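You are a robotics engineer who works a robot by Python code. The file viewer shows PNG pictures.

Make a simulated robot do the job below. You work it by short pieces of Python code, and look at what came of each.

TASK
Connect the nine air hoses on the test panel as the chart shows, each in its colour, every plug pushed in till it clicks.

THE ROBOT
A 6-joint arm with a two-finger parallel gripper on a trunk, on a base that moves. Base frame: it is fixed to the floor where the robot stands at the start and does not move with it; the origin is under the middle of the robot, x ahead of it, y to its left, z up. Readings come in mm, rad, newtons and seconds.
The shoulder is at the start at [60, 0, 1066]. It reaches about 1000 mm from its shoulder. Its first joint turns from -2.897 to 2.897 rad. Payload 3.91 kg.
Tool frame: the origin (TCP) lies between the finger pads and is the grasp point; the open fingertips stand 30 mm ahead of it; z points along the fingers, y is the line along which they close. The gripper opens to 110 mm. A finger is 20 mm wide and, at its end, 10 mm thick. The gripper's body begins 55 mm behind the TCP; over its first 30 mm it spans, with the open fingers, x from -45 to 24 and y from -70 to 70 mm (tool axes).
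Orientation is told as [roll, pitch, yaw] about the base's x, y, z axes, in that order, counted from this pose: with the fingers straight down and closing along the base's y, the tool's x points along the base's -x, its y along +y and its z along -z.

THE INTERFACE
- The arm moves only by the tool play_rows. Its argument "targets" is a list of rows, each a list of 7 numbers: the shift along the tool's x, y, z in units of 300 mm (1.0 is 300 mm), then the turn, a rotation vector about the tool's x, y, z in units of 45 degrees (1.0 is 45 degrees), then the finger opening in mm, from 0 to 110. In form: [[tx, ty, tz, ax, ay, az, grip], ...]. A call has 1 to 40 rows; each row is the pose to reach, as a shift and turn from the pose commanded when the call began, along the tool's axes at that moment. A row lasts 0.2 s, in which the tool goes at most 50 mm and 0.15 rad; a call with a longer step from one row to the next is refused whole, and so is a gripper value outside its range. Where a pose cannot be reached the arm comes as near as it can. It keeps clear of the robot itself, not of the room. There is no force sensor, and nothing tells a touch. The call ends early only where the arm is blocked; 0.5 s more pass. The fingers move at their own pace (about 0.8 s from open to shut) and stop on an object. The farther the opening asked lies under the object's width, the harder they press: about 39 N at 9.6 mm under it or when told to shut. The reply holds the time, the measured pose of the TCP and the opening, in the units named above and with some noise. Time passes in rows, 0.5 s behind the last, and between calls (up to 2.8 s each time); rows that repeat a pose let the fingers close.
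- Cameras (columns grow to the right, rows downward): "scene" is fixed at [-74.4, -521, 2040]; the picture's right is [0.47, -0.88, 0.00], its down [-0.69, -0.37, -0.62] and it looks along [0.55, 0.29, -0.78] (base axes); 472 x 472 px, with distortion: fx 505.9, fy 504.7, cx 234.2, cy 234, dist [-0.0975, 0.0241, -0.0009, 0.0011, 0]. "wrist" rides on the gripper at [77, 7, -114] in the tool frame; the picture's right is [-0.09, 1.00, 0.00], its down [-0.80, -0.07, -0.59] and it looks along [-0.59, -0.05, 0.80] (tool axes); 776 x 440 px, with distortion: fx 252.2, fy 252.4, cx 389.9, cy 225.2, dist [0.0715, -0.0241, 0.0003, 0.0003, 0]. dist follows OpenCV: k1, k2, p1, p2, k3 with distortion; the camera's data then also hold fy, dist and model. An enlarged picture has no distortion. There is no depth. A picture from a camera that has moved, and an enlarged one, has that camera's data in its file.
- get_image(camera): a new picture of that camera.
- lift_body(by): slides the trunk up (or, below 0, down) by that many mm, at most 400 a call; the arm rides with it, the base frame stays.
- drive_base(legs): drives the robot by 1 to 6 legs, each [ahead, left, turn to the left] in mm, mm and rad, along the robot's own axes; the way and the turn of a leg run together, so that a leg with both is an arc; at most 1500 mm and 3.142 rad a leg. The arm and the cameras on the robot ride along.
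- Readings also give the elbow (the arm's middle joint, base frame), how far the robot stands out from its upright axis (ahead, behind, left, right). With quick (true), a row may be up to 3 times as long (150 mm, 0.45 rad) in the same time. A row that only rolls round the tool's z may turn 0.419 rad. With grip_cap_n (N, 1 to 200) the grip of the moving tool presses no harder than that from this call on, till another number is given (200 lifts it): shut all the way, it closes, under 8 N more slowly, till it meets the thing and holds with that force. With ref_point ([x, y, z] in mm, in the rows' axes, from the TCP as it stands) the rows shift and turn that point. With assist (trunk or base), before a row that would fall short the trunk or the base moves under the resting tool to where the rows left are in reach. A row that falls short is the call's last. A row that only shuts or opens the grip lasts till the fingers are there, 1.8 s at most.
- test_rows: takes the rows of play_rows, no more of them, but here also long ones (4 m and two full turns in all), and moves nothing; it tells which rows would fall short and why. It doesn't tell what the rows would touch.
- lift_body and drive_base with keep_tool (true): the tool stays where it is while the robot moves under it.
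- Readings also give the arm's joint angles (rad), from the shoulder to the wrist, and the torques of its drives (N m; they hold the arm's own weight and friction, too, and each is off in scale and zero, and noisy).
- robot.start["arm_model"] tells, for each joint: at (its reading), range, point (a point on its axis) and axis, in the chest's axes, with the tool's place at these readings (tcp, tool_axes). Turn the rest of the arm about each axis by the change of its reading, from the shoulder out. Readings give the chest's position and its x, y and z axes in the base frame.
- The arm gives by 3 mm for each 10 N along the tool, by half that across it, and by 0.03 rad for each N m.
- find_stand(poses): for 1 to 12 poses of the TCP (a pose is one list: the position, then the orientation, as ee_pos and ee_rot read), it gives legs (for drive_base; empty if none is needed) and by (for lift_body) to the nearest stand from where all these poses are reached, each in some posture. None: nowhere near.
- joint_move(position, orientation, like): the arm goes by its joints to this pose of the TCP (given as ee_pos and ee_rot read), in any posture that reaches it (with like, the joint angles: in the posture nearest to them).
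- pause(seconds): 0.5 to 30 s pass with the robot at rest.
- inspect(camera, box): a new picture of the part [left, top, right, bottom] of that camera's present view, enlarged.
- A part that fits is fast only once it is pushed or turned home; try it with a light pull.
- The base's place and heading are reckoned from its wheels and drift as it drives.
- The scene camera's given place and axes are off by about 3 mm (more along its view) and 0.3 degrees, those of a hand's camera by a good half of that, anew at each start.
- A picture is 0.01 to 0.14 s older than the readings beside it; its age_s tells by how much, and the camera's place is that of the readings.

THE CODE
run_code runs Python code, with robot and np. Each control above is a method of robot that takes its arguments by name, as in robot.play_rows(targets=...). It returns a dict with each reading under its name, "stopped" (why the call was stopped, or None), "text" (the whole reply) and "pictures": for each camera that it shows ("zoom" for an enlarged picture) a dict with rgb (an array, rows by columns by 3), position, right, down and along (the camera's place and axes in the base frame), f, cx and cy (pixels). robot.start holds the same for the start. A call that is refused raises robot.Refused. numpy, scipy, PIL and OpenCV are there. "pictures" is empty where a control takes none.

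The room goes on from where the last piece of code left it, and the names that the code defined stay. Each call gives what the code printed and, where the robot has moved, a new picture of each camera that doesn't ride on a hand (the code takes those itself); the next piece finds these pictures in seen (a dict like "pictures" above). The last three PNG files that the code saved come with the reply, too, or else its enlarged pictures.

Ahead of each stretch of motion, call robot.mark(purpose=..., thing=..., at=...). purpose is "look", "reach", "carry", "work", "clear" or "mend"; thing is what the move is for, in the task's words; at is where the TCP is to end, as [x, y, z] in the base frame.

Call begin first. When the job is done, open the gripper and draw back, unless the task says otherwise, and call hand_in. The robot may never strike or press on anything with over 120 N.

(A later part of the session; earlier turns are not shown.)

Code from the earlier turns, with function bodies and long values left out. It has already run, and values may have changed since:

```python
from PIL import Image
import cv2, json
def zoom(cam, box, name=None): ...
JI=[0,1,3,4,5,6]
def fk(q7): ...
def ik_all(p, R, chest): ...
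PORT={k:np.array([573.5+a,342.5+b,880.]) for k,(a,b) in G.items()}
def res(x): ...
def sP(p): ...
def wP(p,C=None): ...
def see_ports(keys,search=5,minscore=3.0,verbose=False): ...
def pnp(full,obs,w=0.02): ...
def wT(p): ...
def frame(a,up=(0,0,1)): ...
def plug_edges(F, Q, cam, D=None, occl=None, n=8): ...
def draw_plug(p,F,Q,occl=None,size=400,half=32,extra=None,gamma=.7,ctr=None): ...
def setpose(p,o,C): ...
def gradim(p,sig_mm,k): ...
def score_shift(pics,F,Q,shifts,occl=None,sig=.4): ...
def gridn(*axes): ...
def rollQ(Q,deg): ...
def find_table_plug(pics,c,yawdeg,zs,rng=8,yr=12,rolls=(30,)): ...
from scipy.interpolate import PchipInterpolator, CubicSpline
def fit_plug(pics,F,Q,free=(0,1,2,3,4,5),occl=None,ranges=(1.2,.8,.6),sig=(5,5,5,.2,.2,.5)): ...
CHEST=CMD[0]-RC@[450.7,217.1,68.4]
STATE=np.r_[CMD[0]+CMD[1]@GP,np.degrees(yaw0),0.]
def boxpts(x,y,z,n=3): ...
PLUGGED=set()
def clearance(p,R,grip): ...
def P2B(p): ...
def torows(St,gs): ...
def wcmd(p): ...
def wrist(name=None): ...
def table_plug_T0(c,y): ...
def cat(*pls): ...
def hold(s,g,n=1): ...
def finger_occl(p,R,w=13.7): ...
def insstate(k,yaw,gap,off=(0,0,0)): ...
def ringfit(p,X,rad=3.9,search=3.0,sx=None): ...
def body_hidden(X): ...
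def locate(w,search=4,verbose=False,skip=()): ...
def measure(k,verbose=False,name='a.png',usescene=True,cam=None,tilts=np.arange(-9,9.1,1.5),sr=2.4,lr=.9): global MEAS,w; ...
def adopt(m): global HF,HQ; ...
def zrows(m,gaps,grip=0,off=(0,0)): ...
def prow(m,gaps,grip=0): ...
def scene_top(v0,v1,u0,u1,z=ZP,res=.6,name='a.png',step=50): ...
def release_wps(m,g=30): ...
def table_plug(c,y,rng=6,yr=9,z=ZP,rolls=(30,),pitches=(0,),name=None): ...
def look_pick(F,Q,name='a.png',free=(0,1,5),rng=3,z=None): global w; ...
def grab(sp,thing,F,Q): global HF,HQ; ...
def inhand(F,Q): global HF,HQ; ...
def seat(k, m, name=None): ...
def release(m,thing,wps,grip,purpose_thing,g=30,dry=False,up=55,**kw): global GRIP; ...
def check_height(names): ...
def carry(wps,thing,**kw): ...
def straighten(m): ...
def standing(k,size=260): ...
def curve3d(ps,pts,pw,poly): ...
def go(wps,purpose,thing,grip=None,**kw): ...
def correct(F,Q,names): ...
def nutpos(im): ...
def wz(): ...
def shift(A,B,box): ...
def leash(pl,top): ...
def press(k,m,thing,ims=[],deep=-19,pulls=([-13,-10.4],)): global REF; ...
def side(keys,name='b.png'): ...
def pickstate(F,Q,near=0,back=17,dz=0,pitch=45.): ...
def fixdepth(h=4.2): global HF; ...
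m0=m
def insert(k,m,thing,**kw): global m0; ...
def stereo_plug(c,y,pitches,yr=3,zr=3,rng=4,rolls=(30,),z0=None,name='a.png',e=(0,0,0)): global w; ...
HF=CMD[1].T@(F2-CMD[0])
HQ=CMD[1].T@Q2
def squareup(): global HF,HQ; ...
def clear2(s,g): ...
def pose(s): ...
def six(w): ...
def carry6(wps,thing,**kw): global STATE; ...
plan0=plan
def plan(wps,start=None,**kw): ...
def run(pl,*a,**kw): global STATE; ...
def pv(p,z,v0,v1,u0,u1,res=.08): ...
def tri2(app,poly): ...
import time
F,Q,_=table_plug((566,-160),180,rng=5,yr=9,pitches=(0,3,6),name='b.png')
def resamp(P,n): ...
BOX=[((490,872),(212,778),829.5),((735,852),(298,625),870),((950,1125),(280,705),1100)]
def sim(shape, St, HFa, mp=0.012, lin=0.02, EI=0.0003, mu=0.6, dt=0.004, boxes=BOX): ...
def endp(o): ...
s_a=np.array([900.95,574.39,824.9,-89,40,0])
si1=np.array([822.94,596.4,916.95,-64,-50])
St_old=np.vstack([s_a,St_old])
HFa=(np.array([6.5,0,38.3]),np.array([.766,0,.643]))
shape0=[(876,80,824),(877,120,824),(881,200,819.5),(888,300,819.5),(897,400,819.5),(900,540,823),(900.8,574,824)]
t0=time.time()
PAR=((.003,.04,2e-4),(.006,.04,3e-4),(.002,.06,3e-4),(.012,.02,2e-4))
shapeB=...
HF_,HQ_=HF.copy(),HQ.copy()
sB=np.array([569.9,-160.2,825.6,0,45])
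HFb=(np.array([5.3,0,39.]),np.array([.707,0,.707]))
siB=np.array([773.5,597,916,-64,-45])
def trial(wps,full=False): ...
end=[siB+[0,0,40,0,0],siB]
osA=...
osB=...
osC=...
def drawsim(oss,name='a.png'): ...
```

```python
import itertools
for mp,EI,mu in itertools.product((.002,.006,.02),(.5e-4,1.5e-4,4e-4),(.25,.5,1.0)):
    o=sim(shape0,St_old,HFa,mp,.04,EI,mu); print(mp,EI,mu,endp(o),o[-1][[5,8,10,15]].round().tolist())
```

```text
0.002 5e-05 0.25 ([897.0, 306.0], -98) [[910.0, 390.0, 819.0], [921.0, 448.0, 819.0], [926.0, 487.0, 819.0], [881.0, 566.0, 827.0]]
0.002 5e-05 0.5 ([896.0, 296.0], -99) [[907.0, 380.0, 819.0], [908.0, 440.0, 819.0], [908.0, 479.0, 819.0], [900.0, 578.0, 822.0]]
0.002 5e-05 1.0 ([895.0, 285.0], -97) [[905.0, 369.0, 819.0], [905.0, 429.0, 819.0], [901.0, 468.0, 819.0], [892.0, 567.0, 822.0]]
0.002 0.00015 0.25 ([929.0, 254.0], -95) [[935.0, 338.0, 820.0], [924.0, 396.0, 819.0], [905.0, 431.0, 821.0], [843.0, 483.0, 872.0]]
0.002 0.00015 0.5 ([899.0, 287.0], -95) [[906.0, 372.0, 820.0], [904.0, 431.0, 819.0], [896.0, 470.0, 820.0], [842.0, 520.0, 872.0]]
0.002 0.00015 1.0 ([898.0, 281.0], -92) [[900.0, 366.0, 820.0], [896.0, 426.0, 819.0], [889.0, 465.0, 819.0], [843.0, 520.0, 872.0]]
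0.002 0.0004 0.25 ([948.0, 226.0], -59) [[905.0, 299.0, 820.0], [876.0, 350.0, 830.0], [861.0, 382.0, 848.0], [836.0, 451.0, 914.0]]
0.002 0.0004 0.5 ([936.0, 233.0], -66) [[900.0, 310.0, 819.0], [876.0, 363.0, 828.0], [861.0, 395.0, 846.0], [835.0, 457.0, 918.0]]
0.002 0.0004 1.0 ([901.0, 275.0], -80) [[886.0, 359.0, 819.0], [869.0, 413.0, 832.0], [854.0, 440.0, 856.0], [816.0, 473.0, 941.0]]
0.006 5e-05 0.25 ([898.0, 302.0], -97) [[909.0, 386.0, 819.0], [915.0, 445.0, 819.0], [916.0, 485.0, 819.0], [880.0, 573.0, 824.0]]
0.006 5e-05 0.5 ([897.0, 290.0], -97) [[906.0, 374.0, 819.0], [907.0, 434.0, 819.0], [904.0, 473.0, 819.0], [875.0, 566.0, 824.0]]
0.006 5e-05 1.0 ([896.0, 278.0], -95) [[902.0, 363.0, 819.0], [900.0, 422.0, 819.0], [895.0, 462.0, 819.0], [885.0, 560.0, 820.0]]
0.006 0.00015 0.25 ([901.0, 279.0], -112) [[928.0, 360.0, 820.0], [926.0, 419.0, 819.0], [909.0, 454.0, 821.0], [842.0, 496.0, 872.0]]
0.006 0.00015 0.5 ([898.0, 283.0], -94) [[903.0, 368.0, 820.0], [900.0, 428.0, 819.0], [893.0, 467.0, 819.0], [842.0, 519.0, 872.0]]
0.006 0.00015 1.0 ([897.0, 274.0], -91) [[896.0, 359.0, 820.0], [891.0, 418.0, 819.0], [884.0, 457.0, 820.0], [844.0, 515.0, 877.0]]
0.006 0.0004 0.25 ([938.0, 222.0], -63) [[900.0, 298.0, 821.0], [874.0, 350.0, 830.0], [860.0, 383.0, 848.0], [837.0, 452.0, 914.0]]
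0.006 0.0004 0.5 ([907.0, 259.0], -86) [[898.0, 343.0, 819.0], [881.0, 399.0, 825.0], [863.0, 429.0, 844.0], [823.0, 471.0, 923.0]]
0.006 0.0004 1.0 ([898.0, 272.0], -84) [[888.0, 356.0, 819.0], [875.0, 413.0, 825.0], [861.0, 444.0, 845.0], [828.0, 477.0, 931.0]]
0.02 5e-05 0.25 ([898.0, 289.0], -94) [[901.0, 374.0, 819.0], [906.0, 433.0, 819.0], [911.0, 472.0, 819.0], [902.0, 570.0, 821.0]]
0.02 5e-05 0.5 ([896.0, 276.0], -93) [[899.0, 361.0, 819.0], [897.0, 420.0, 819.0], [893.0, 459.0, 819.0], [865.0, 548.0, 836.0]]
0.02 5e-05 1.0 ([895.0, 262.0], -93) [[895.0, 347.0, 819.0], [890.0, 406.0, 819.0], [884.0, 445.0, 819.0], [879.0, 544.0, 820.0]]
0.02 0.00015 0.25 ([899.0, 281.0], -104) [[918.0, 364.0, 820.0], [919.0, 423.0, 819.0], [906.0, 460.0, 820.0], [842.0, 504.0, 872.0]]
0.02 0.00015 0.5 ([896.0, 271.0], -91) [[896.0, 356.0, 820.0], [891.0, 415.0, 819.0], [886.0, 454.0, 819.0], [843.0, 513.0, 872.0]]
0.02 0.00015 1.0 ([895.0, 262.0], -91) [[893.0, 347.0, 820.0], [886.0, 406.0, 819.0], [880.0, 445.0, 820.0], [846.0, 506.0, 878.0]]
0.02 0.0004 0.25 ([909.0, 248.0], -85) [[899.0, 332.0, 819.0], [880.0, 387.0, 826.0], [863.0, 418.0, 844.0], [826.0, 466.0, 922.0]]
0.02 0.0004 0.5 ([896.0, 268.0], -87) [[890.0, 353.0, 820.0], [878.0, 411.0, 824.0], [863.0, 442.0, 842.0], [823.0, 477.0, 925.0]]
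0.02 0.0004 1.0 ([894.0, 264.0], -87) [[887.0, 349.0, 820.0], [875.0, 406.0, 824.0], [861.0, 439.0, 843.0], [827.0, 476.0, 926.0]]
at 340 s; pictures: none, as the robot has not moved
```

```python
PAR=((.02,.04,4e-4,1.),(.006,.04,4e-4,1.),(.006,.04,1.5e-4,1.),(.02,.04,1.5e-4,.6))
cands={'D':[[582,-150,900,-5,42,0],[690,70,1000,-38,30,0],[860,270,1060,-62,15,8],[885,480,1095,-64,-12,16],[800,595,1060,-64,-38,6]],
'E':[[582,-150,900,-5,42,0],[660,80,990,-38,30,0],[870,270,1040,-62,18,8],[905,480,1085,-64,-10,20],[805,595,1060,-64,-38,7]],
'F':[[582,-150,900,-5,42,0],[720,70,1000,-38,30,0],[870,270,1060,-62,15,8],[875,480,1095,-64,-12,16],[800,595,1060,-64,-38,6]]}
res_={}
for k,v in cands.items(): res_[k]=trial(v+end)
drawsim(list(res_.values()))
p,R=pose(sB); qB=ik_all(p,R,CHEST); print(np.degrees(qB[JI]))
for k,v in cands.items(): plan0(six(v+end),start=np.r_[sB,0],grip=0,wmax=.13,q0=qB)
```

```text
32 [([920.0, 252.0], -66), ([910.0, 262.0], -67), ([911.0, 260.0], -76), ([918.0, 252.0], -72)]
33 [([927.0, 252.0], -66), ([917.0, 262.0], -65), ([918.0, 259.0], -75), ([925.0, 252.0], -70)]
32 [([918.0, 250.0], -67), ([908.0, 262.0], -67), ([911.0, 259.0], -76), ([917.0, 252.0], -70)]
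[ 33.67  74.68  52.06 -23.14  92.81 -26.39]
rows 31 ikerr 0.0 min [-48.  47.  42. -41.  69. -26.] max [ 34.  75.  56.  19. 103. 126.] step [5. 3. 3. 8. 5. 8.] clear (23.8, 'finger-portV1B') at 30
rows 32 ikerr 0.0 min [-48.  48.  40. -41.  63. -26.] max [ 34.  75.  64.  20. 101. 126.] step [5. 4. 5. 9. 6. 9.] clear (23.8, 'finger-portV1B') at 31
rows 31 ikerr 0.0 min [-48.  46.  38. -41.  68. -26.] max [ 34.  75.  52.  19. 106. 126.] step [5. 3. 3. 8. 6. 9.] clear (23.8, 'finger-portV1B') at 30
at 340 s; pictures: a.png
```

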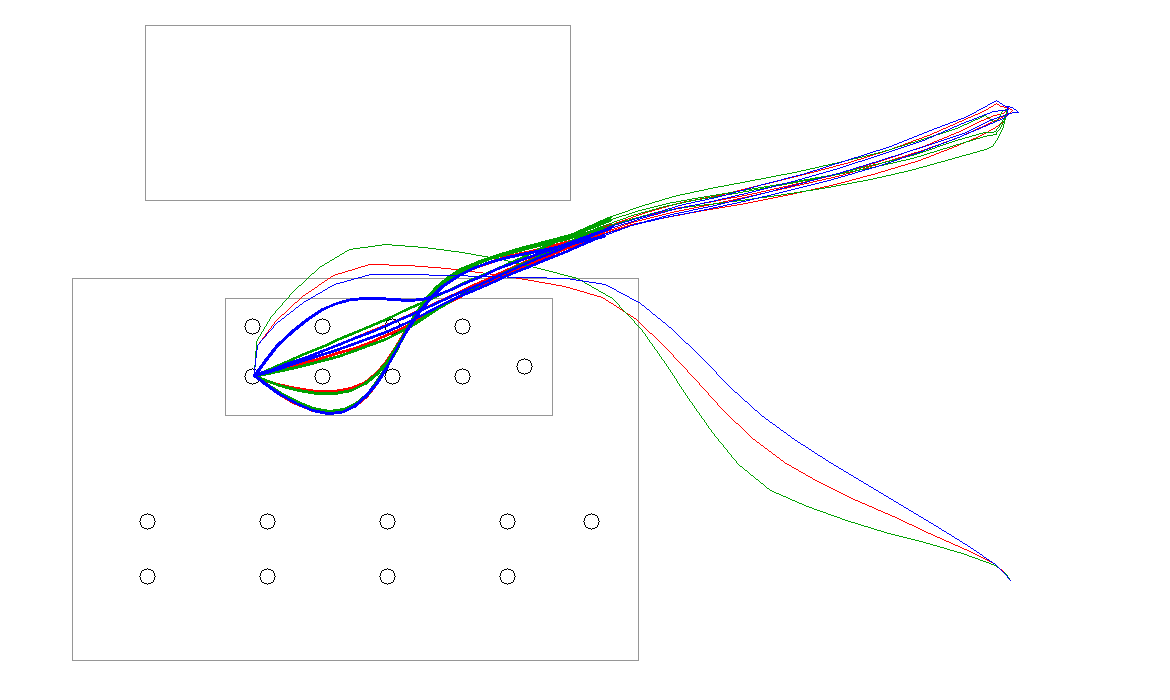

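```python
HF,HQ=HF_,HQ_
sp=pickstate(F,Q,0,dz=1.0,pitch=45); print(sp)
wps=[[570,500,1075,-12,-28],[565,220,1085,-5,5],[570,-90,980,0,38],sp+[0,0,18,0,0]]
pl=release(m0,'black hose, plug at CLAMP B',wps,26,'blue hose for valve 1 A, near plug',up=70,wmax=.13,dry=True)
for s in pl[0][::2]: print(s.round(),clear2(s,24)[:2])
```

```text
[ 569.86 -160.2   825.6     0.11   45.  ]
rows 28 ikerr 0.0 min [-63.  10.  53. -92.  48. -27.] max [ 33.  73. 109.   1.  96. 154.] step [ 8.  7.  4. 11.  5. 15.] clear (6.0, 'finger-portCLAMPB') at 0
[618. 586. 909. -16. -52.] [('portSTOPA', 35.8), ('portCLAMPA', 62.6)]
[596. 593. 971. -16. -50.] [('portSTOPA', 89.4), ('portSTOPB', 120.3)]
[ 580.  570. 1041.  -15.  -41.] [('portSTOPA', 175.3), ('portLIFTA', 188.4)]
[ 570.  500. 1075.  -12.  -28.] [('portLIFTA', 222.0), ('portCLAMPB', 235.0)]
[ 567.  420. 1080.  -10.  -17.] [('portLIFTA', 232.7), ('portPUSHA', 237.2)]
[ 566.  338. 1083.   -8.   -8.] [('portPUSHA', 242.3), ('portLIFTA', 247.5)]
[ 565.  257. 1085.   -6.    1.] [('portAIR', 245.2), ('portPUSHA', 246.5)]
[ 565.  175. 1082.   -4.   10.] [('portAIR', 239.7), ('portPUSHA', 261.2)]
[ 567.   95. 1066.   -3.   19.] [('portAIR', 239.2), ('knob', 263.9)]
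[ 568.   17. 1040.   -1.   27.] [('portAIR', 255.7), ('knob', 273.8)]
[ 570.  -57. 1004.   -0.   35.] [('table', 230.9), ('portAIR', 286.9)]
[ 570. -116.  950.    0.   41.] [('table', 167.8), ('air', 319.5)]
[ 570. -147.  890.    0.   44.] [('table', 104.2), ('plate', 321.4)]
[ 570. -158.  853.    0.   45.] [('table', 65.0), ('plate', 321.6)]
at 340 s; pictures: scene
```

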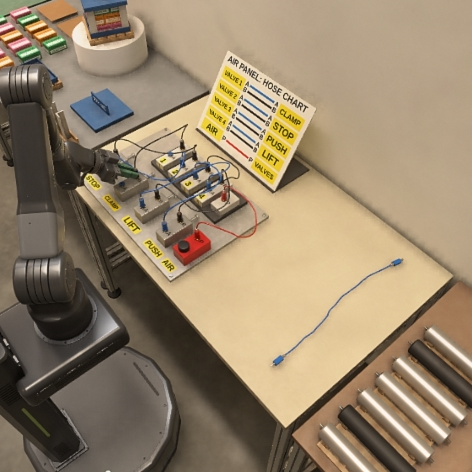

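```python
release(m0,'black hose, plug at CLAMP B',wps,26,'blue hose for valve 1 A, near plug',up=70,wmax=.13)
F2,Q2=look_pick(F,Q,rng=5)
Image.fromarray(np.hstack([standing(k) for k in('CLAMPB','V1B','STOPA','V3B','V4B')])).save('b.png')
z=zoom('scene',[80,100,280,300],'c.png')
```

```text
rows 28 ikerr 0.0 min [-63.  10.  53. -92.  48. -27.] max [ 33.  73. 109.   1.  96. 154.] step [ 8.  7.  4. 11.  5. 15.] clear (6.0, 'finger-portCLAMPB') at 0
t 340.4 err [-0.45  1.6  -0.33] [-0.03  0.29  0.14] grip 30.1 q [-56.  52. 108. -92.  48. 154.] tq [  0.08 -19.4   -3.12  -0.19   0.43  -0.01] stopped None
t 347.0 err [-0.12  0.28 -0.19] [ 0.16 -0.02 -0.02] grip 25.8 q [ 34.  72.  53. -23.  94. -27.] tq [ -0.34 -28.09  -5.91  -0.92   0.39  -0.05] stopped None
wrist sees [ 550.44 -159.53  824.1 ] diff [-2.42  0.71  0.  ] dyaw -0.1 {'med': 0.032, 'n': [62]} tool [-5.82  0.71 53.28] [0.71 0.   0.71]
CLAMPB gap 0.3 score 0.88
V1B gap -0.3 score 0.86
STOPA gap -0.3 score 0.95
V3B gap 0.3 score 0.7
V4B gap -0.45 score 0.79
at 347 s; pictures: scene, a.png, b.png, c.png
```

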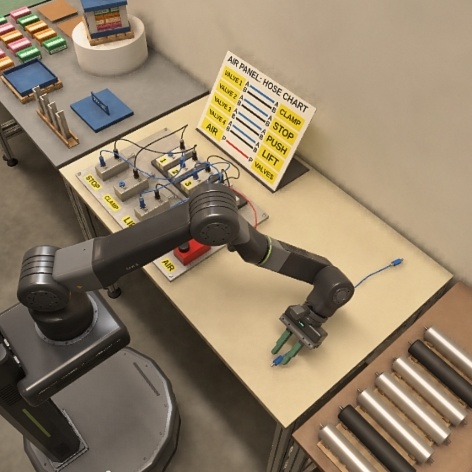

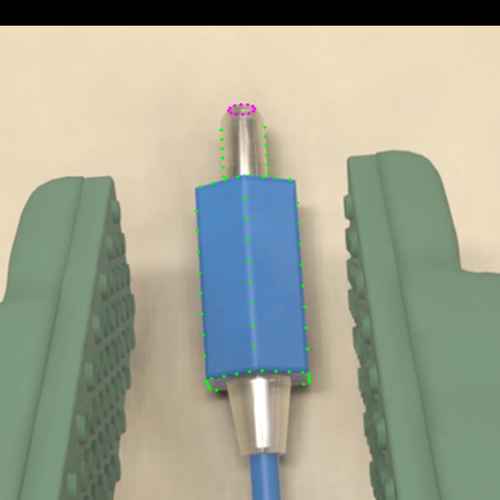

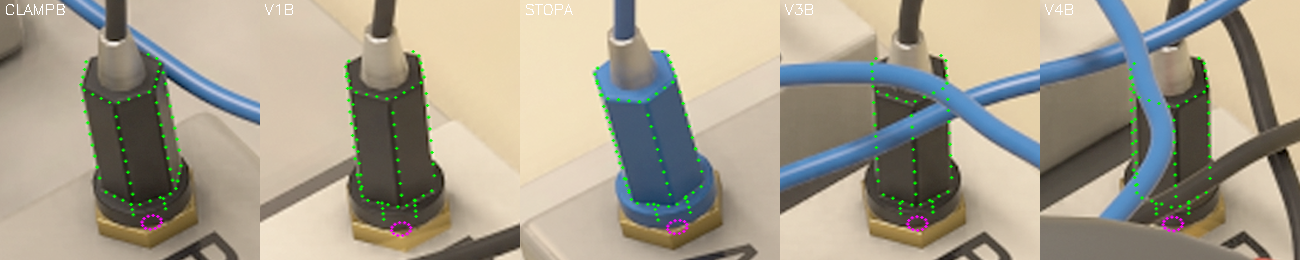

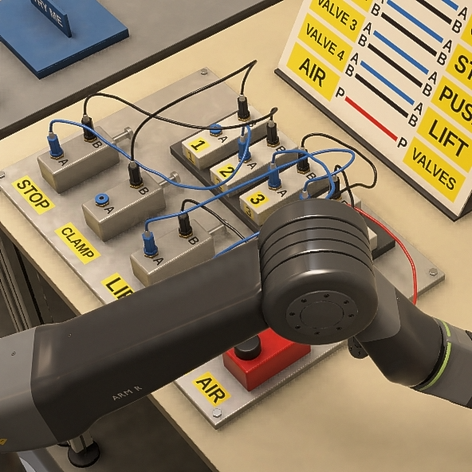

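```python
sp=pickstate(F2,Q2,0,dz=0.8,pitch=45)
grab(sp,'blue hose for valve 1 A, near plug',F2,Q2)
print(HF,HQ[:,2])
```

```text
t 348.5 err [0.78 0.76 0.51] [-0.04  0.03  0.31] grip 14.4 q [ 34.  74.  54. -23.  92. -26.] tq [ -0.18 -25.39  -4.67  -0.5    0.1   -0.02] stopped None
wrist sees [ 550.89 -159.77  824.1 ] diff [ 0.45 -0.23  0.  ] dyaw -0.1 {'med': 0.058, 'n': [74]} tool [ 5.02 -0.23 38.38] [0.71 0.   0.71]
[ 5.02 -0.23 38.38] [0.71 0.   0.71]
at 349 s; pictures: scene, w.png, a.png
```

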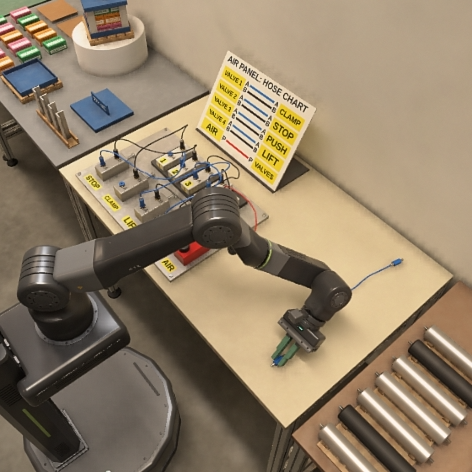

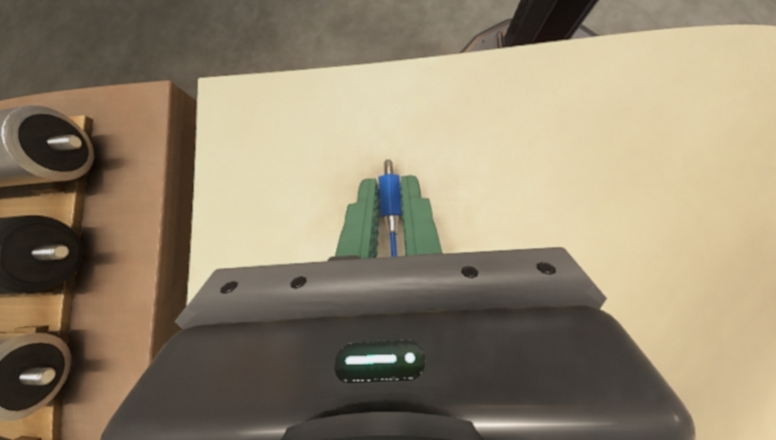

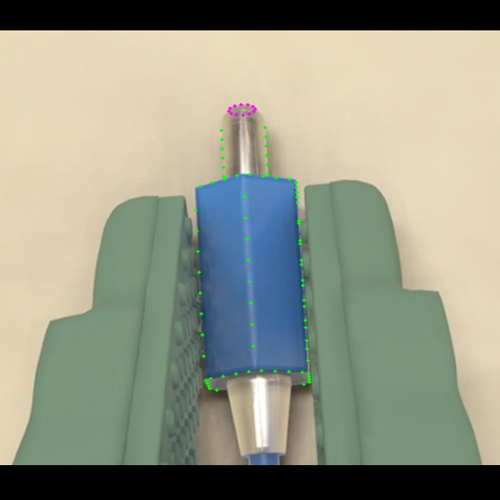

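```python
squareup(); fixdepth(); si=insstate('V1A',-66,5,off=(0.5,-3.2,2.3)); print(si)
wpsF=[[580,-150,900,-5,42,0],[700,75,1000,-38,30,0],[868,270,1050,-62,15,8],[886,480,1092,-64,-12,17],[805,598,1075,-66,-38,6],[776,603,1030,-66,-45,0]]
pl=plan(wpsF,grip=0,wmax=.13)
for s in pl[0][::3]: print(s.round(),clear2(s,14)[:1])
carry(wpsF,'blue hose to valve 1 A',wmax=.13)
w=wrist('w.png'); z=zoom('scene',[90,90,300,300],'b.png'); im=scene_top(550,1050,50,850,res=0.8,name='a.png')
```

```text
inhand [ 4.79 -0.22 38.85]
[773.47 596.03 916.02 -66.   -45.  ]
rows 29 ikerr 0.0 min [-48.  47.  40. -40.  67. -26.] max [ 34.  74.  55.  19. 104. 119.] step [5. 3. 3. 9. 7. 9.] clear (55.8, 'hand-table') at 0
[ 569. -159.  843.   -1.   44.    0.] [('table', 55.8)]
[ 600. -116.  934.  -12.   39.    0.] [('table', 154.1)]
[653.  -8. 976. -27.  34.   0.] [('table', 202.7)]
[ 717.   97. 1007.  -41.   29.    0.] [('table', 241.4)]
[ 809.  182. 1030.  -55.   23.    3.] [('chart4', 197.1)]
[ 870.  285. 1054.  -62.   14.    9.] [('chart5', 133.7)]
[ 883.  403. 1082.  -63.   -0.   15.] [('chart6', 152.8)]
[ 876.  518. 1091.  -65.  -19.   16.] [('chart6', 175.1)]
[ 814.  594. 1078.  -66.  -36.    7.] [('portV1B', 214.6)]
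[ 780.  603. 1038.  -66.  -44.    1.] [('portSTOPB', 162.2)]
rows 29 ikerr 0.0 min [-48.  47.  40. -40.  67. -26.] max [ 34.  74.  55.  19. 104. 119.] step [5. 3. 3. 9. 7. 9.] clear (55.8, 'hand-table') at 0
t 355.4 err [-0.01  1.78 -0.64] [ 0.02 -0.12  0.32] grip 14.4 q [-48.  63.  45. -40.  94. 119.] tq [ -0.11 -27.99  -8.44  -1.17   0.14  -0.1 ] stopped None
at 355 s; pictures: scene, w.png, b.png, a.png
```

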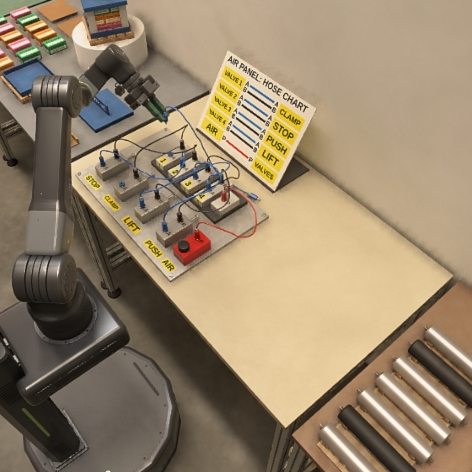

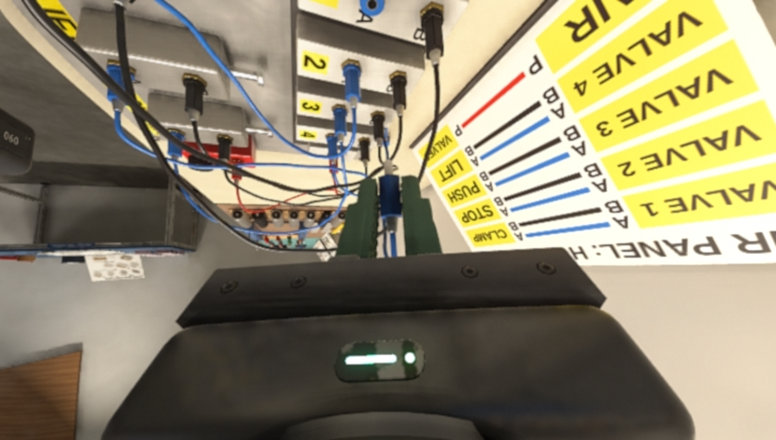

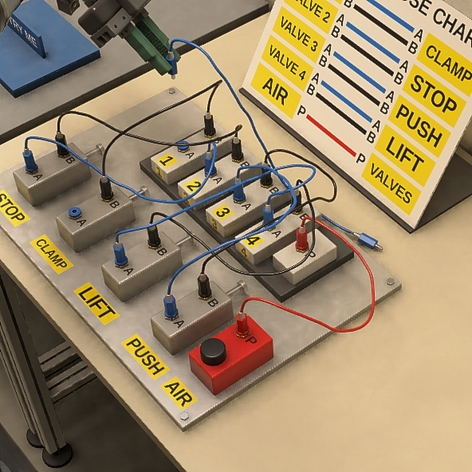

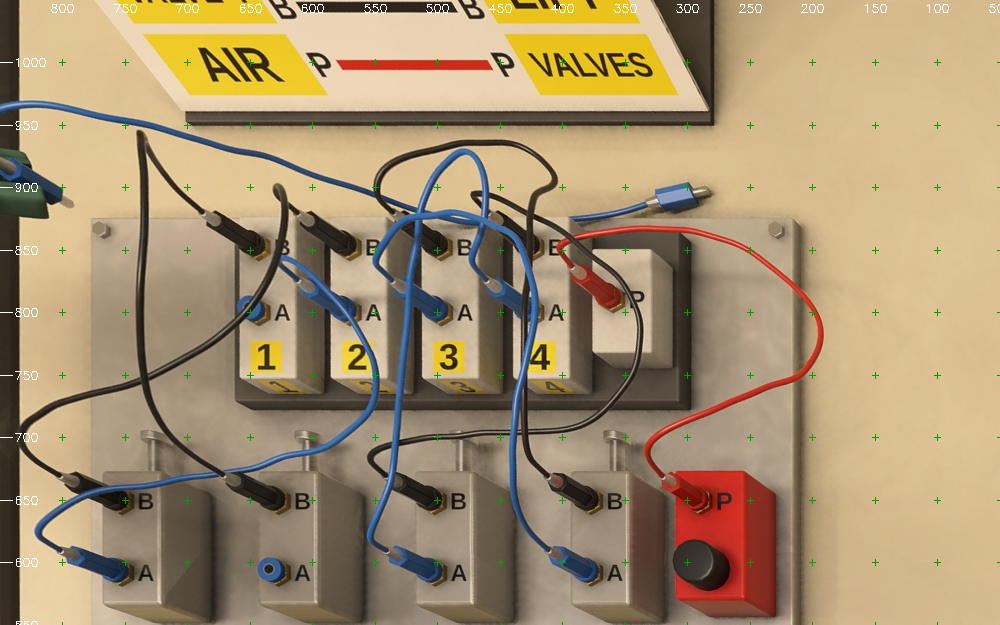

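```python
carry([si+[0,1,45,0,0],si],'blue hose to valve 1 A',wmax=.13)
w=wrist('w.png')
cam=locate(w,verbose=True)
m=measure('V1A',cam=cam)
im=scene_top(550,1050,50,850,res=0.8,name='b.png')
```

```text
rows 6 ikerr 0.0 min [-48.  63.  45. -41.  85. 119.] max [-48.  70.  49. -40.  94. 127.] step [0. 2. 2. 0. 2. 2.] clear (23.6, 'finger-portV1B') at 5
t 357.1 err [-2.26  2.94  0.04] [-0.01 -0.05  0.23] grip 14.4 q [-48.  70.  50. -41.  84. 127.] tq [  0.34 -28.13  -7.25  -1.03   0.12  -0.03] stopped None
V1A [ 2.55 -7.05  0.  ] 3.97 3.33
cam ['V1A'] [-0.2   1.03 -2.45] [0.14 0.05 0.01] res 0.0
tool err [-0.2   1.1  -2.81] | pred tip [ 0.27 -1.99  4.43] | search 1.98 0.0 [-2.4 -0.  -0.2] 
FIT tip [-0.81  0.66  5.49] tilt [-0.04  1.12] {'med': 0.055, 'n': [68, 58]} inhand [ 5.94 -0.21 36.22] [0.72 0.01 0.7 ]
at 358 s; pictures: scene, w.png, a.png, b.png
```

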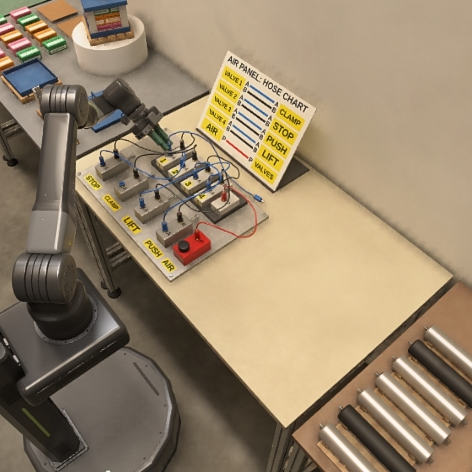

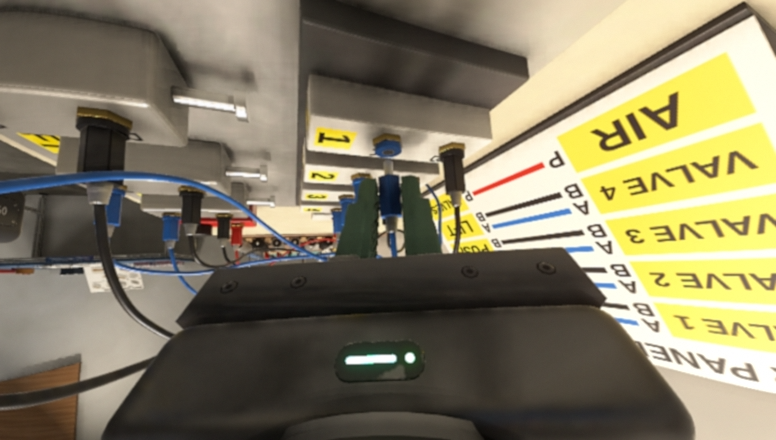

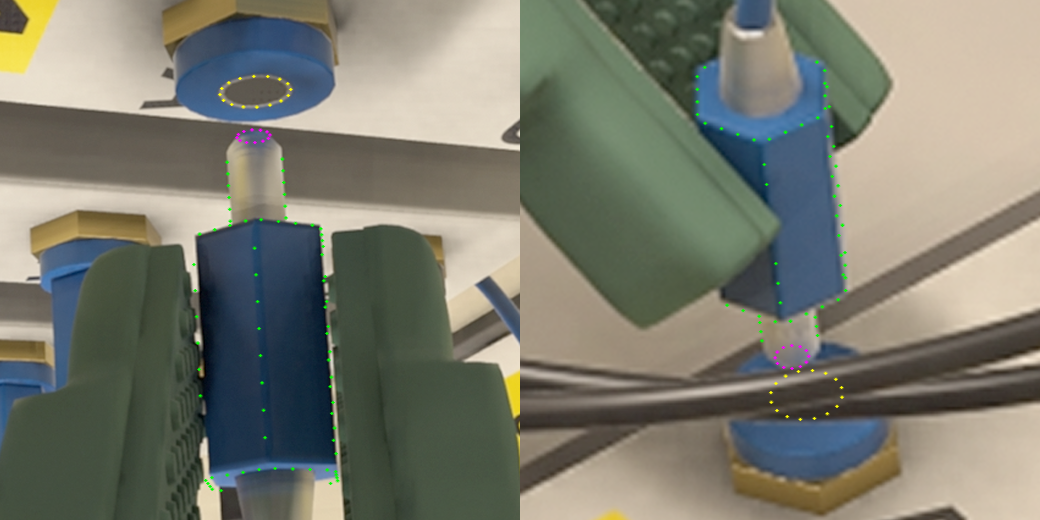

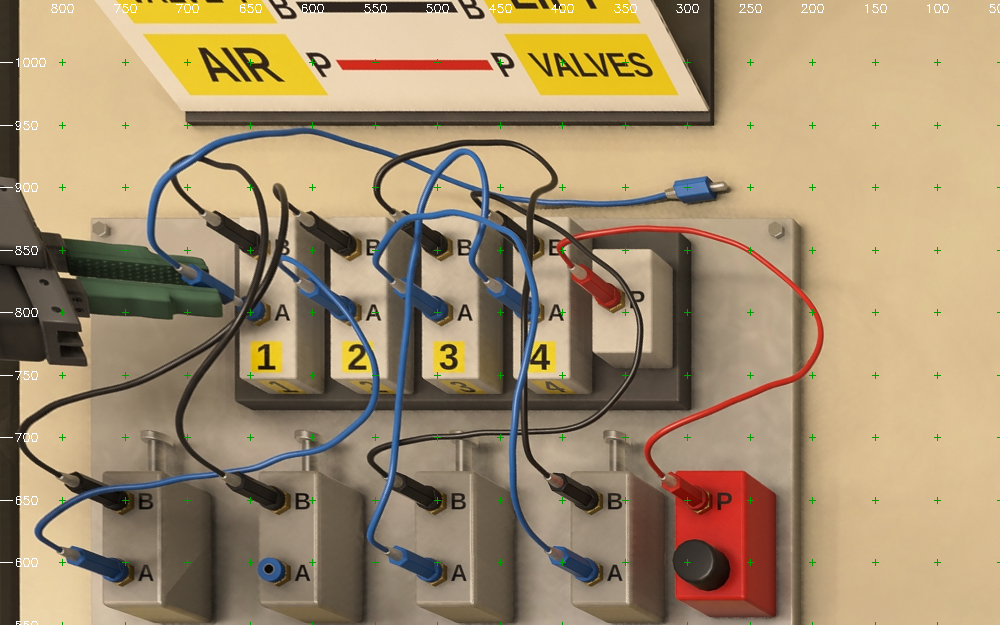

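```python
o,C=cam; d=(PORT['V1A']-o)/np.linalg.norm(PORT['V1A']-o)
m=measure('V1A',cam=(o-2.6*d,C))
m['tip'][:2]*=0.85
m=straighten(m); adopt(m); m0=m; st_=STATE.copy()
z=m['tip'][2]
run(zrows(m,[min(z,max(2.5,z-.7)),1.5,-1,-4.5]),'work','blue hose, plug in valve 1 A: into the port')
g,i1=seat('V1A',m); Image.fromarray(i1).resize((450,900)).save('b.png')
```

```text
tool err [-1.07  3.3  -1.72] | pred tip [-0.6   0.21  5.52] | search 2.1 0.0 [-0.3 -0.   0. ] 
FIT tip [-0.79  0.62  5.69] tilt [-0.14  0.63] {'med': 0.052, 'n': [74, 59]} inhand [ 4.93 -0.25 38.48] [0.71 0.   0.7 ]
pitch -> -45.6 tilt [0.12 0.05]
t 358.6 err [-1.    2.46  1.48] [-0.13  0.21  0.29] grip 14.4 q [-48.  71.  50. -41.  84. 127.] tq [  0.39 -26.77  -5.73  -0.67   0.34  -0.06] stopped None
gap of body above collar 8.25 score 0.91
at 359 s; pictures: scene, w.png, a.png, b.png
```

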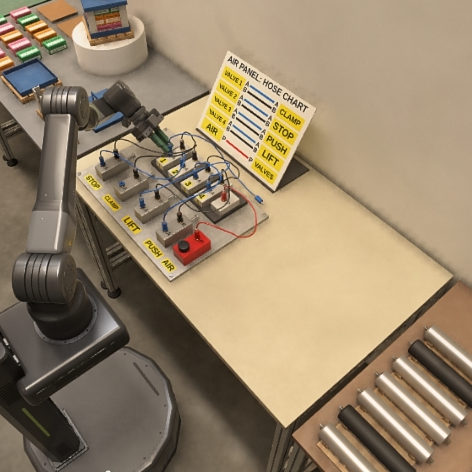

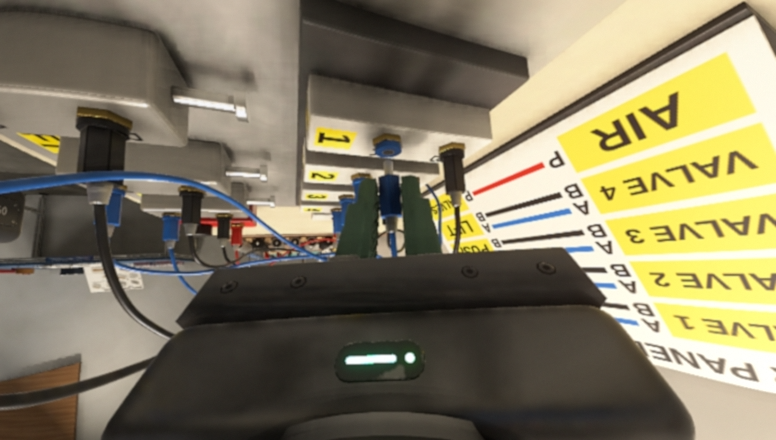

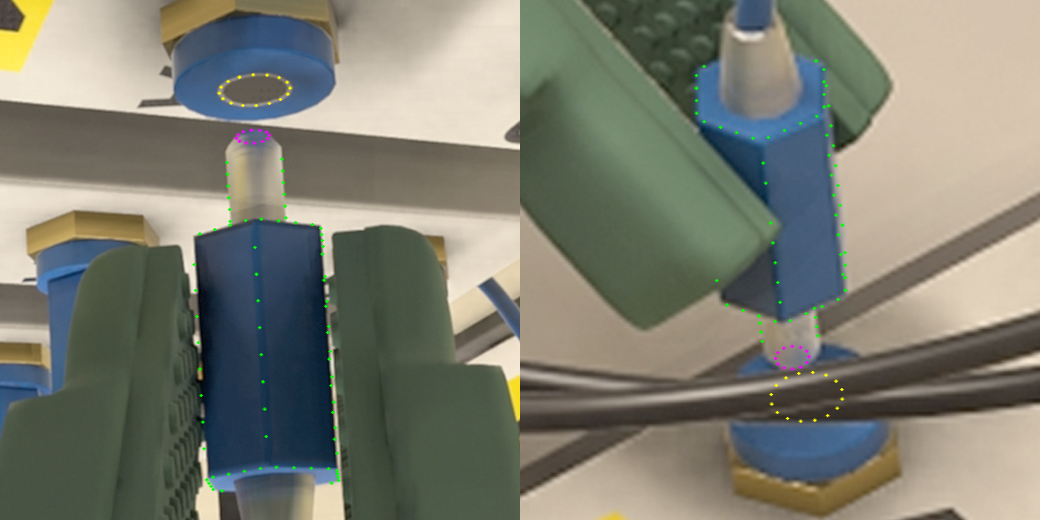

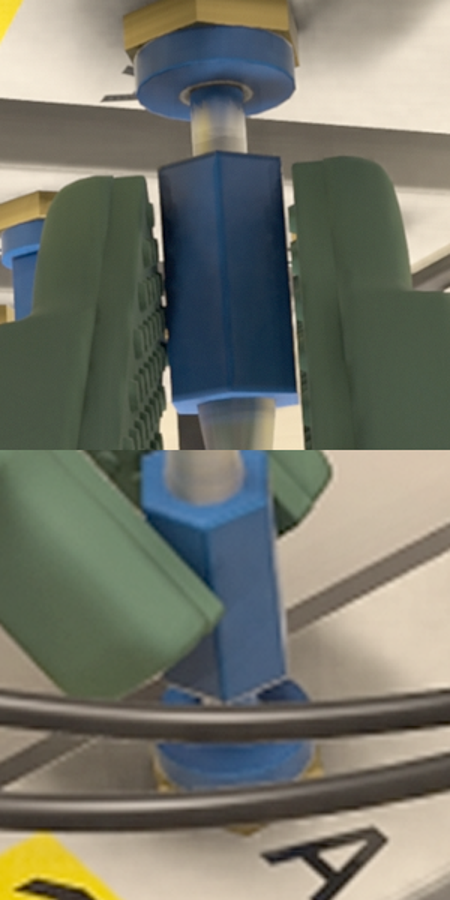

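```python
def entered(m,tz):
    m2=dict(m); d=np.r_[-m['tip'][:2],tz-m['tip'][2]]
    m2['pt']=m['pt']+d; m2['F']=m['F']+d; m2['tip']=np.array([0,0,tz]); m2['state']=STATE.copy(); return m2
m0=entered(m,-3.7)
press('V1A',m0,'blue hose, plug in valve 1 A',[i1],pulls=([-13,-10.7],))
side(['V1A','V1B','CLAMPB'],'c.png')
F,Q,_=table_plug((898,295),-83,rng=5,yr=9,pitches=(0,3,6),name='b.png')
```

```text
t 360.2 err [-1.66  4.18  6.08] [-0.48 -0.13  0.28] grip 14.4 q [-48.  72.  49. -41.  84. 128.] tq [  1.83 -18.25  -3.94   0.99  -1.41  -0.04] stopped None
gap of body above collar -0.75 score 0.79
t 360.9 err [-0.65  2.38 -2.02] [-0.28  0.4   0.22] grip 14.4 q [-48.  72.  49. -41.  84. 128.] tq [  1.91 -29.56  -7.77  -1.55  -0.02  -0.06] stopped None
cmd -10.7 MOVED 0.13 match 0.99
gap of body above collar 0.3 score 0.77
plug F [895.89 277.5  824.1 ] dir -93.3 score 0.66 roll 30 pitch 6 {'med': 0.03, 'n': [59]}
at 361 s; pictures: scene, a.png, c.png, b.png
```

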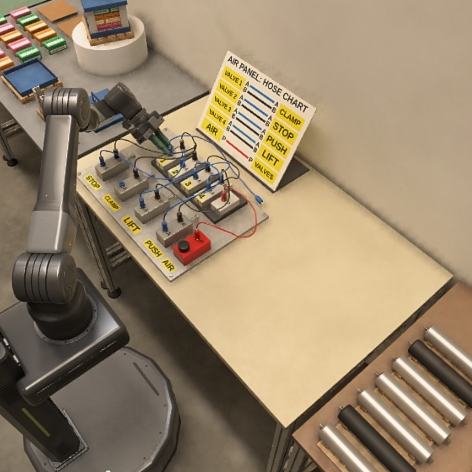

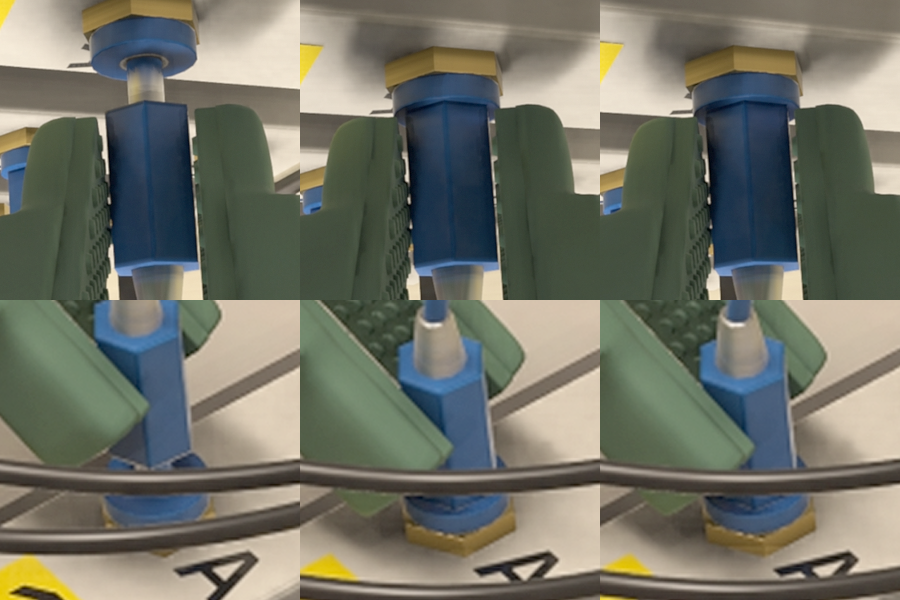

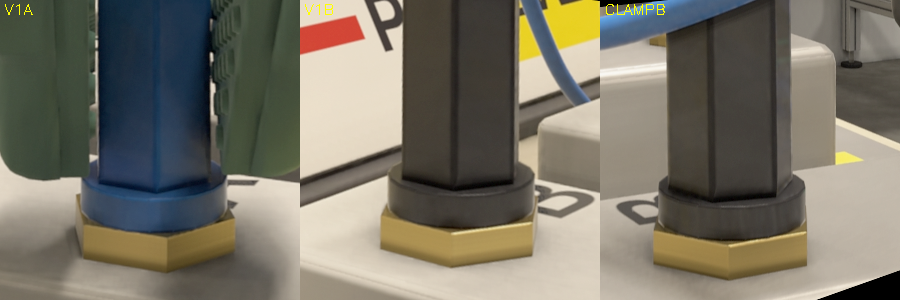

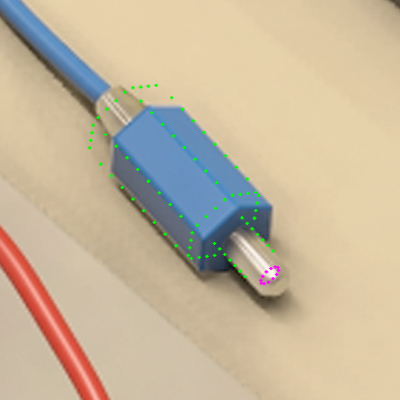

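```python
PLUGGED.add('V1A')
F,Q,_=table_plug((897,287),-88,rng=5,yr=9,rolls=(0,10,20,30,40,50),pitches=(0,4,8),name='b.png')
im=scene_top(840,960,200,460,res=0.25,name='a.png',step=10)
```

```text
plug F [895.42 273.85 824.1 ] dir -97.2 score 1.0 roll 30 pitch 0 {'med': 0.043, 'n': [77]}
at 361 s; pictures: b.png, a.png
```

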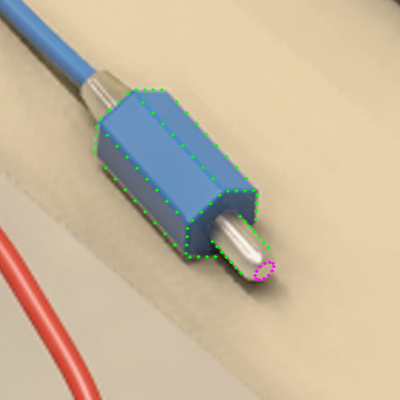

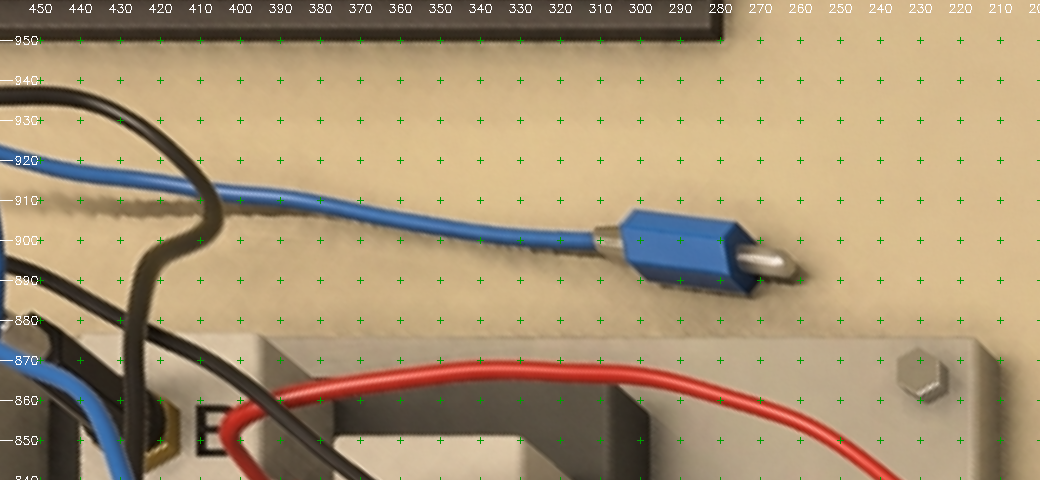

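```python
sp=pickstate(F,Q,90,dz=1.2,pitch=40); sp[3]=86; print(sp,clear2(sp,22)[:3],clearance(*pose(sp),22))
wps=[[775,605,1075,-32,-28,0],[845,465,1105,26,-10,0],[912,335,1035,68,13,-5],[910,297,935,84,33,0],np.r_[sp+[0,0,17,0,0],0]]
pl=release(m0,'blue hose, plug at valve 1 A',wps,22,'blue hose for CLAMP A, free plug',up=70,wmax=.13,dry=True)
for s in pl[0][::2]: print(s.round(),clear2(s,24)[:2])
```

```text
[897.55 290.71 825.8   86.    40.  ] [('valves', 5.9), ('chart1', 14.0), ('portV4B', 15.0)] (3.0, 'finger-plate')
rows 33 ikerr 0.0 min [-51.  42.  29. -41.  63. -63.] max [-15.  79.  61.   1.  93. 128.] step [ 3.  5.  4.  4.  5. 12.] clear (5.7, 'finger-portV1A') at 0
[769. 606. 910. -66. -46.   0.] [('portSTOPB', 59.5), ('portV1A', 73.0)]
[760. 627. 973. -66. -44.   0.] [('portSTOPB', 100.0), ('portCLAMPB', 129.4)]
[ 762.  626. 1034.  -59.  -38.    0.] [('portSTOPB', 166.5), ('portCLAMPB', 178.2)]
[ 768.  617. 1059.  -45.  -33.    0.] [('portSTOPB', 195.5), ('portCLAMPB', 198.7)]
[ 775.  605. 1075.  -32.  -28.    0.] [('portCLAMPB', 219.5), ('portV1A', 219.6)]
[ 787.  582. 1086.  -18.  -23.    0.] [('portV1A', 230.6), ('portV2A', 234.4)]
[ 804.  549. 1095.   -4.  -20.    0.] [('portV1A', 241.7), ('portV2A', 242.0)]
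[ 822.  511. 1102.   10.  -16.    0.] [('chart6', 231.6), ('chart5', 232.4)]
[ 842.  472. 1105.   24.  -11.    0.] [('chart6', 201.9), ('chart5', 206.1)]
[ 862.  434. 1100.   37.   -5.   -1.] [('chart6', 170.9), ('chart5', 177.0)]
[ 886.  394. 1083.   49.    1.   -2.] [('chart6', 133.4), ('chart5', 138.9)]
[ 906.  356. 1056.   61.    8.   -4.] [('chart5', 102.3), ('chart6', 103.5)]
[ 912.  327. 1023.   71.   16.   -5.] [('chart5', 78.6), ('chart4', 90.3)]
[911. 308. 980.  80.  26.  -2.] [('chart4', 58.0), ('chart5', 72.6)]
[909. 295. 919.  85.  35.   0.] [('chart3', 39.3), ('chart2', 49.3)]
[902. 291. 868.  86.  39.   0.] [('portV4B', 23.6), ('chart2', 27.8)]
[898. 291. 843.  86.  40.   0.] [('portV4B', 15.1), ('chart1', 19.1)]
at 361 s; pictures: scene
```

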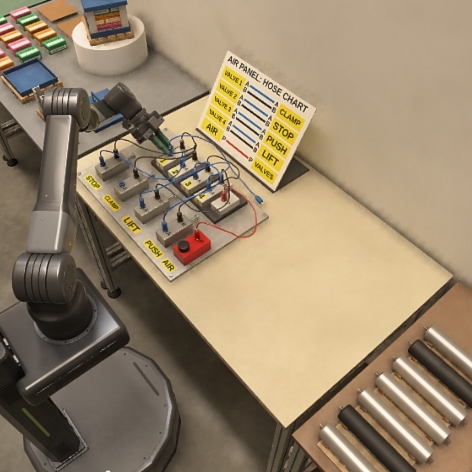

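```python
release(m0,'blue hose, plug at valve 1 A',wps,22,'blue hose for CLAMP A, free plug',up=70,wmax=.13)
F2,Q2=look_pick(F,Q,rng=7)
z=zoom('scene',[90,90,300,300],'b.png')
```

```text
rows 33 ikerr 0.0 min [-51.  42.  29. -41.  63. -63.] max [-15.  79.  61.   1.  93. 128.] step [ 3.  5.  4.  4.  5. 12.] clear (5.7, 'finger-portV1A') at 0
t 362.3 err [0.11 1.83 0.08] [0.03 0.28 0.01] grip 30.1 q [-48.  72.  49. -41.  83. 128.] tq [ -0.32 -28.41  -6.89  -1.14   0.14  -0.05] stopped None
t 369.3 err [ 0.07  1.21 -1.14] [-0.13  0.49  0.2 ] grip 23.0 q [-18.  78.  40. -37.  82. -56.] tq [  0.91 -30.18  -7.57  -1.07   0.09  -0.11] stopped None
wrist sees [894.53 273.01 824.1 ] diff [-0.9  -0.84  0.  ] dyaw -0.5 {'med': 0.035, 'n': [75]} tool [-4.09  1.78 51.57] [0.76 0.06 0.64]
at 369 s; pictures: scene, w.png, a.png, b.png
```

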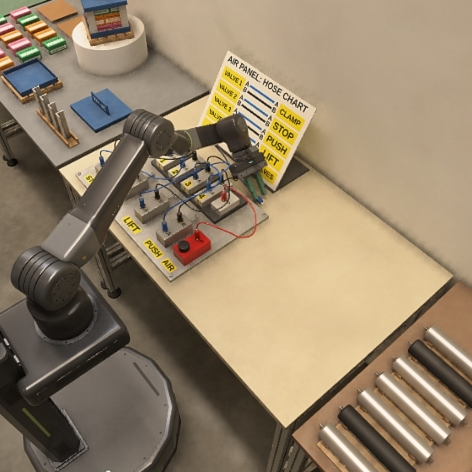

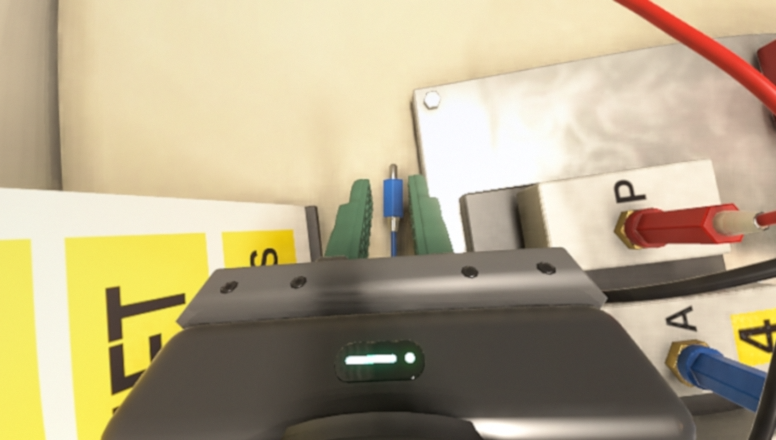

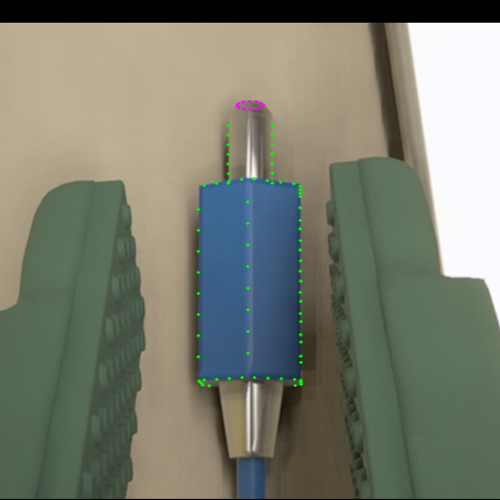

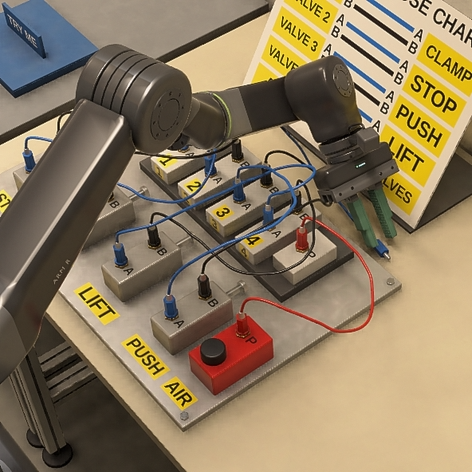

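```python
sp=pickstate(F2,Q2,90,dz=1.0,pitch=40); sp[3]=85; sp[0]+=0.7
print(sp,clear2(sp,22)[:2],clearance(*pose(sp),22))
run(plan([sp],v0=8,v1=4,check=False),'reach','blue hose for CLAMP A, free plug')
F3,Q3=look_pick(F2,Q2,rng=6)
dd=pickstate(F3,Q3,90,dz=1.0,pitch=40)-sp; print(dd)
if abs(dd[1])<1.8 and abs(dd[0])<2.5:
    run(hold(sp,0),'reach','blue hose for CLAMP A, free plug'); inhand(F3,Q3); print(HF,HQ[:,2])
```

```text
[897.5  289.86 825.6   85.    40.  ] [('valves', 5.7), ('chart1', 13.0)] (3.1, 'finger-plate')
t 370.0 err [-1.09  1.35 -0.04] [-0.12  0.54  0.07] grip 23.0 q [-18.  80.  39. -37.  82. -56.] tq [ -0.1  -29.62  -7.23  -1.06   0.05   0.  ] stopped None
wrist sees [894.49 273.63 824.1 ] diff [-0.03  0.62  0.  ] dyaw 0.1 {'med': 0.033, 'n': [74]} tool [ 5.86  1.58 37.47] [0.77 0.05 0.64]
[-0.76  0.63  0.   -2.6   0.  ]
t 370.8 err [-0.59  1.45 -0.24] [-0.33  0.12  0.15] grip 13.9 q [-18.  80.  39. -37.  81. -55.] tq [ -0.51 -27.88  -6.69  -0.64   0.06  -0.03] stopped None
wrist sees [896.12 273.24 824.1 ] diff [ 1.62 -0.39  0.  ] dyaw 1.6 {'med': 0.033, 'n': [72]} tool [ 6.05 -0.07 37.63] [0.77 0.02 0.64]
[ 6.05 -0.07 37.63] [0.77 0.02 0.64]
at 371 s; pictures: scene, w.png, a.png
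```

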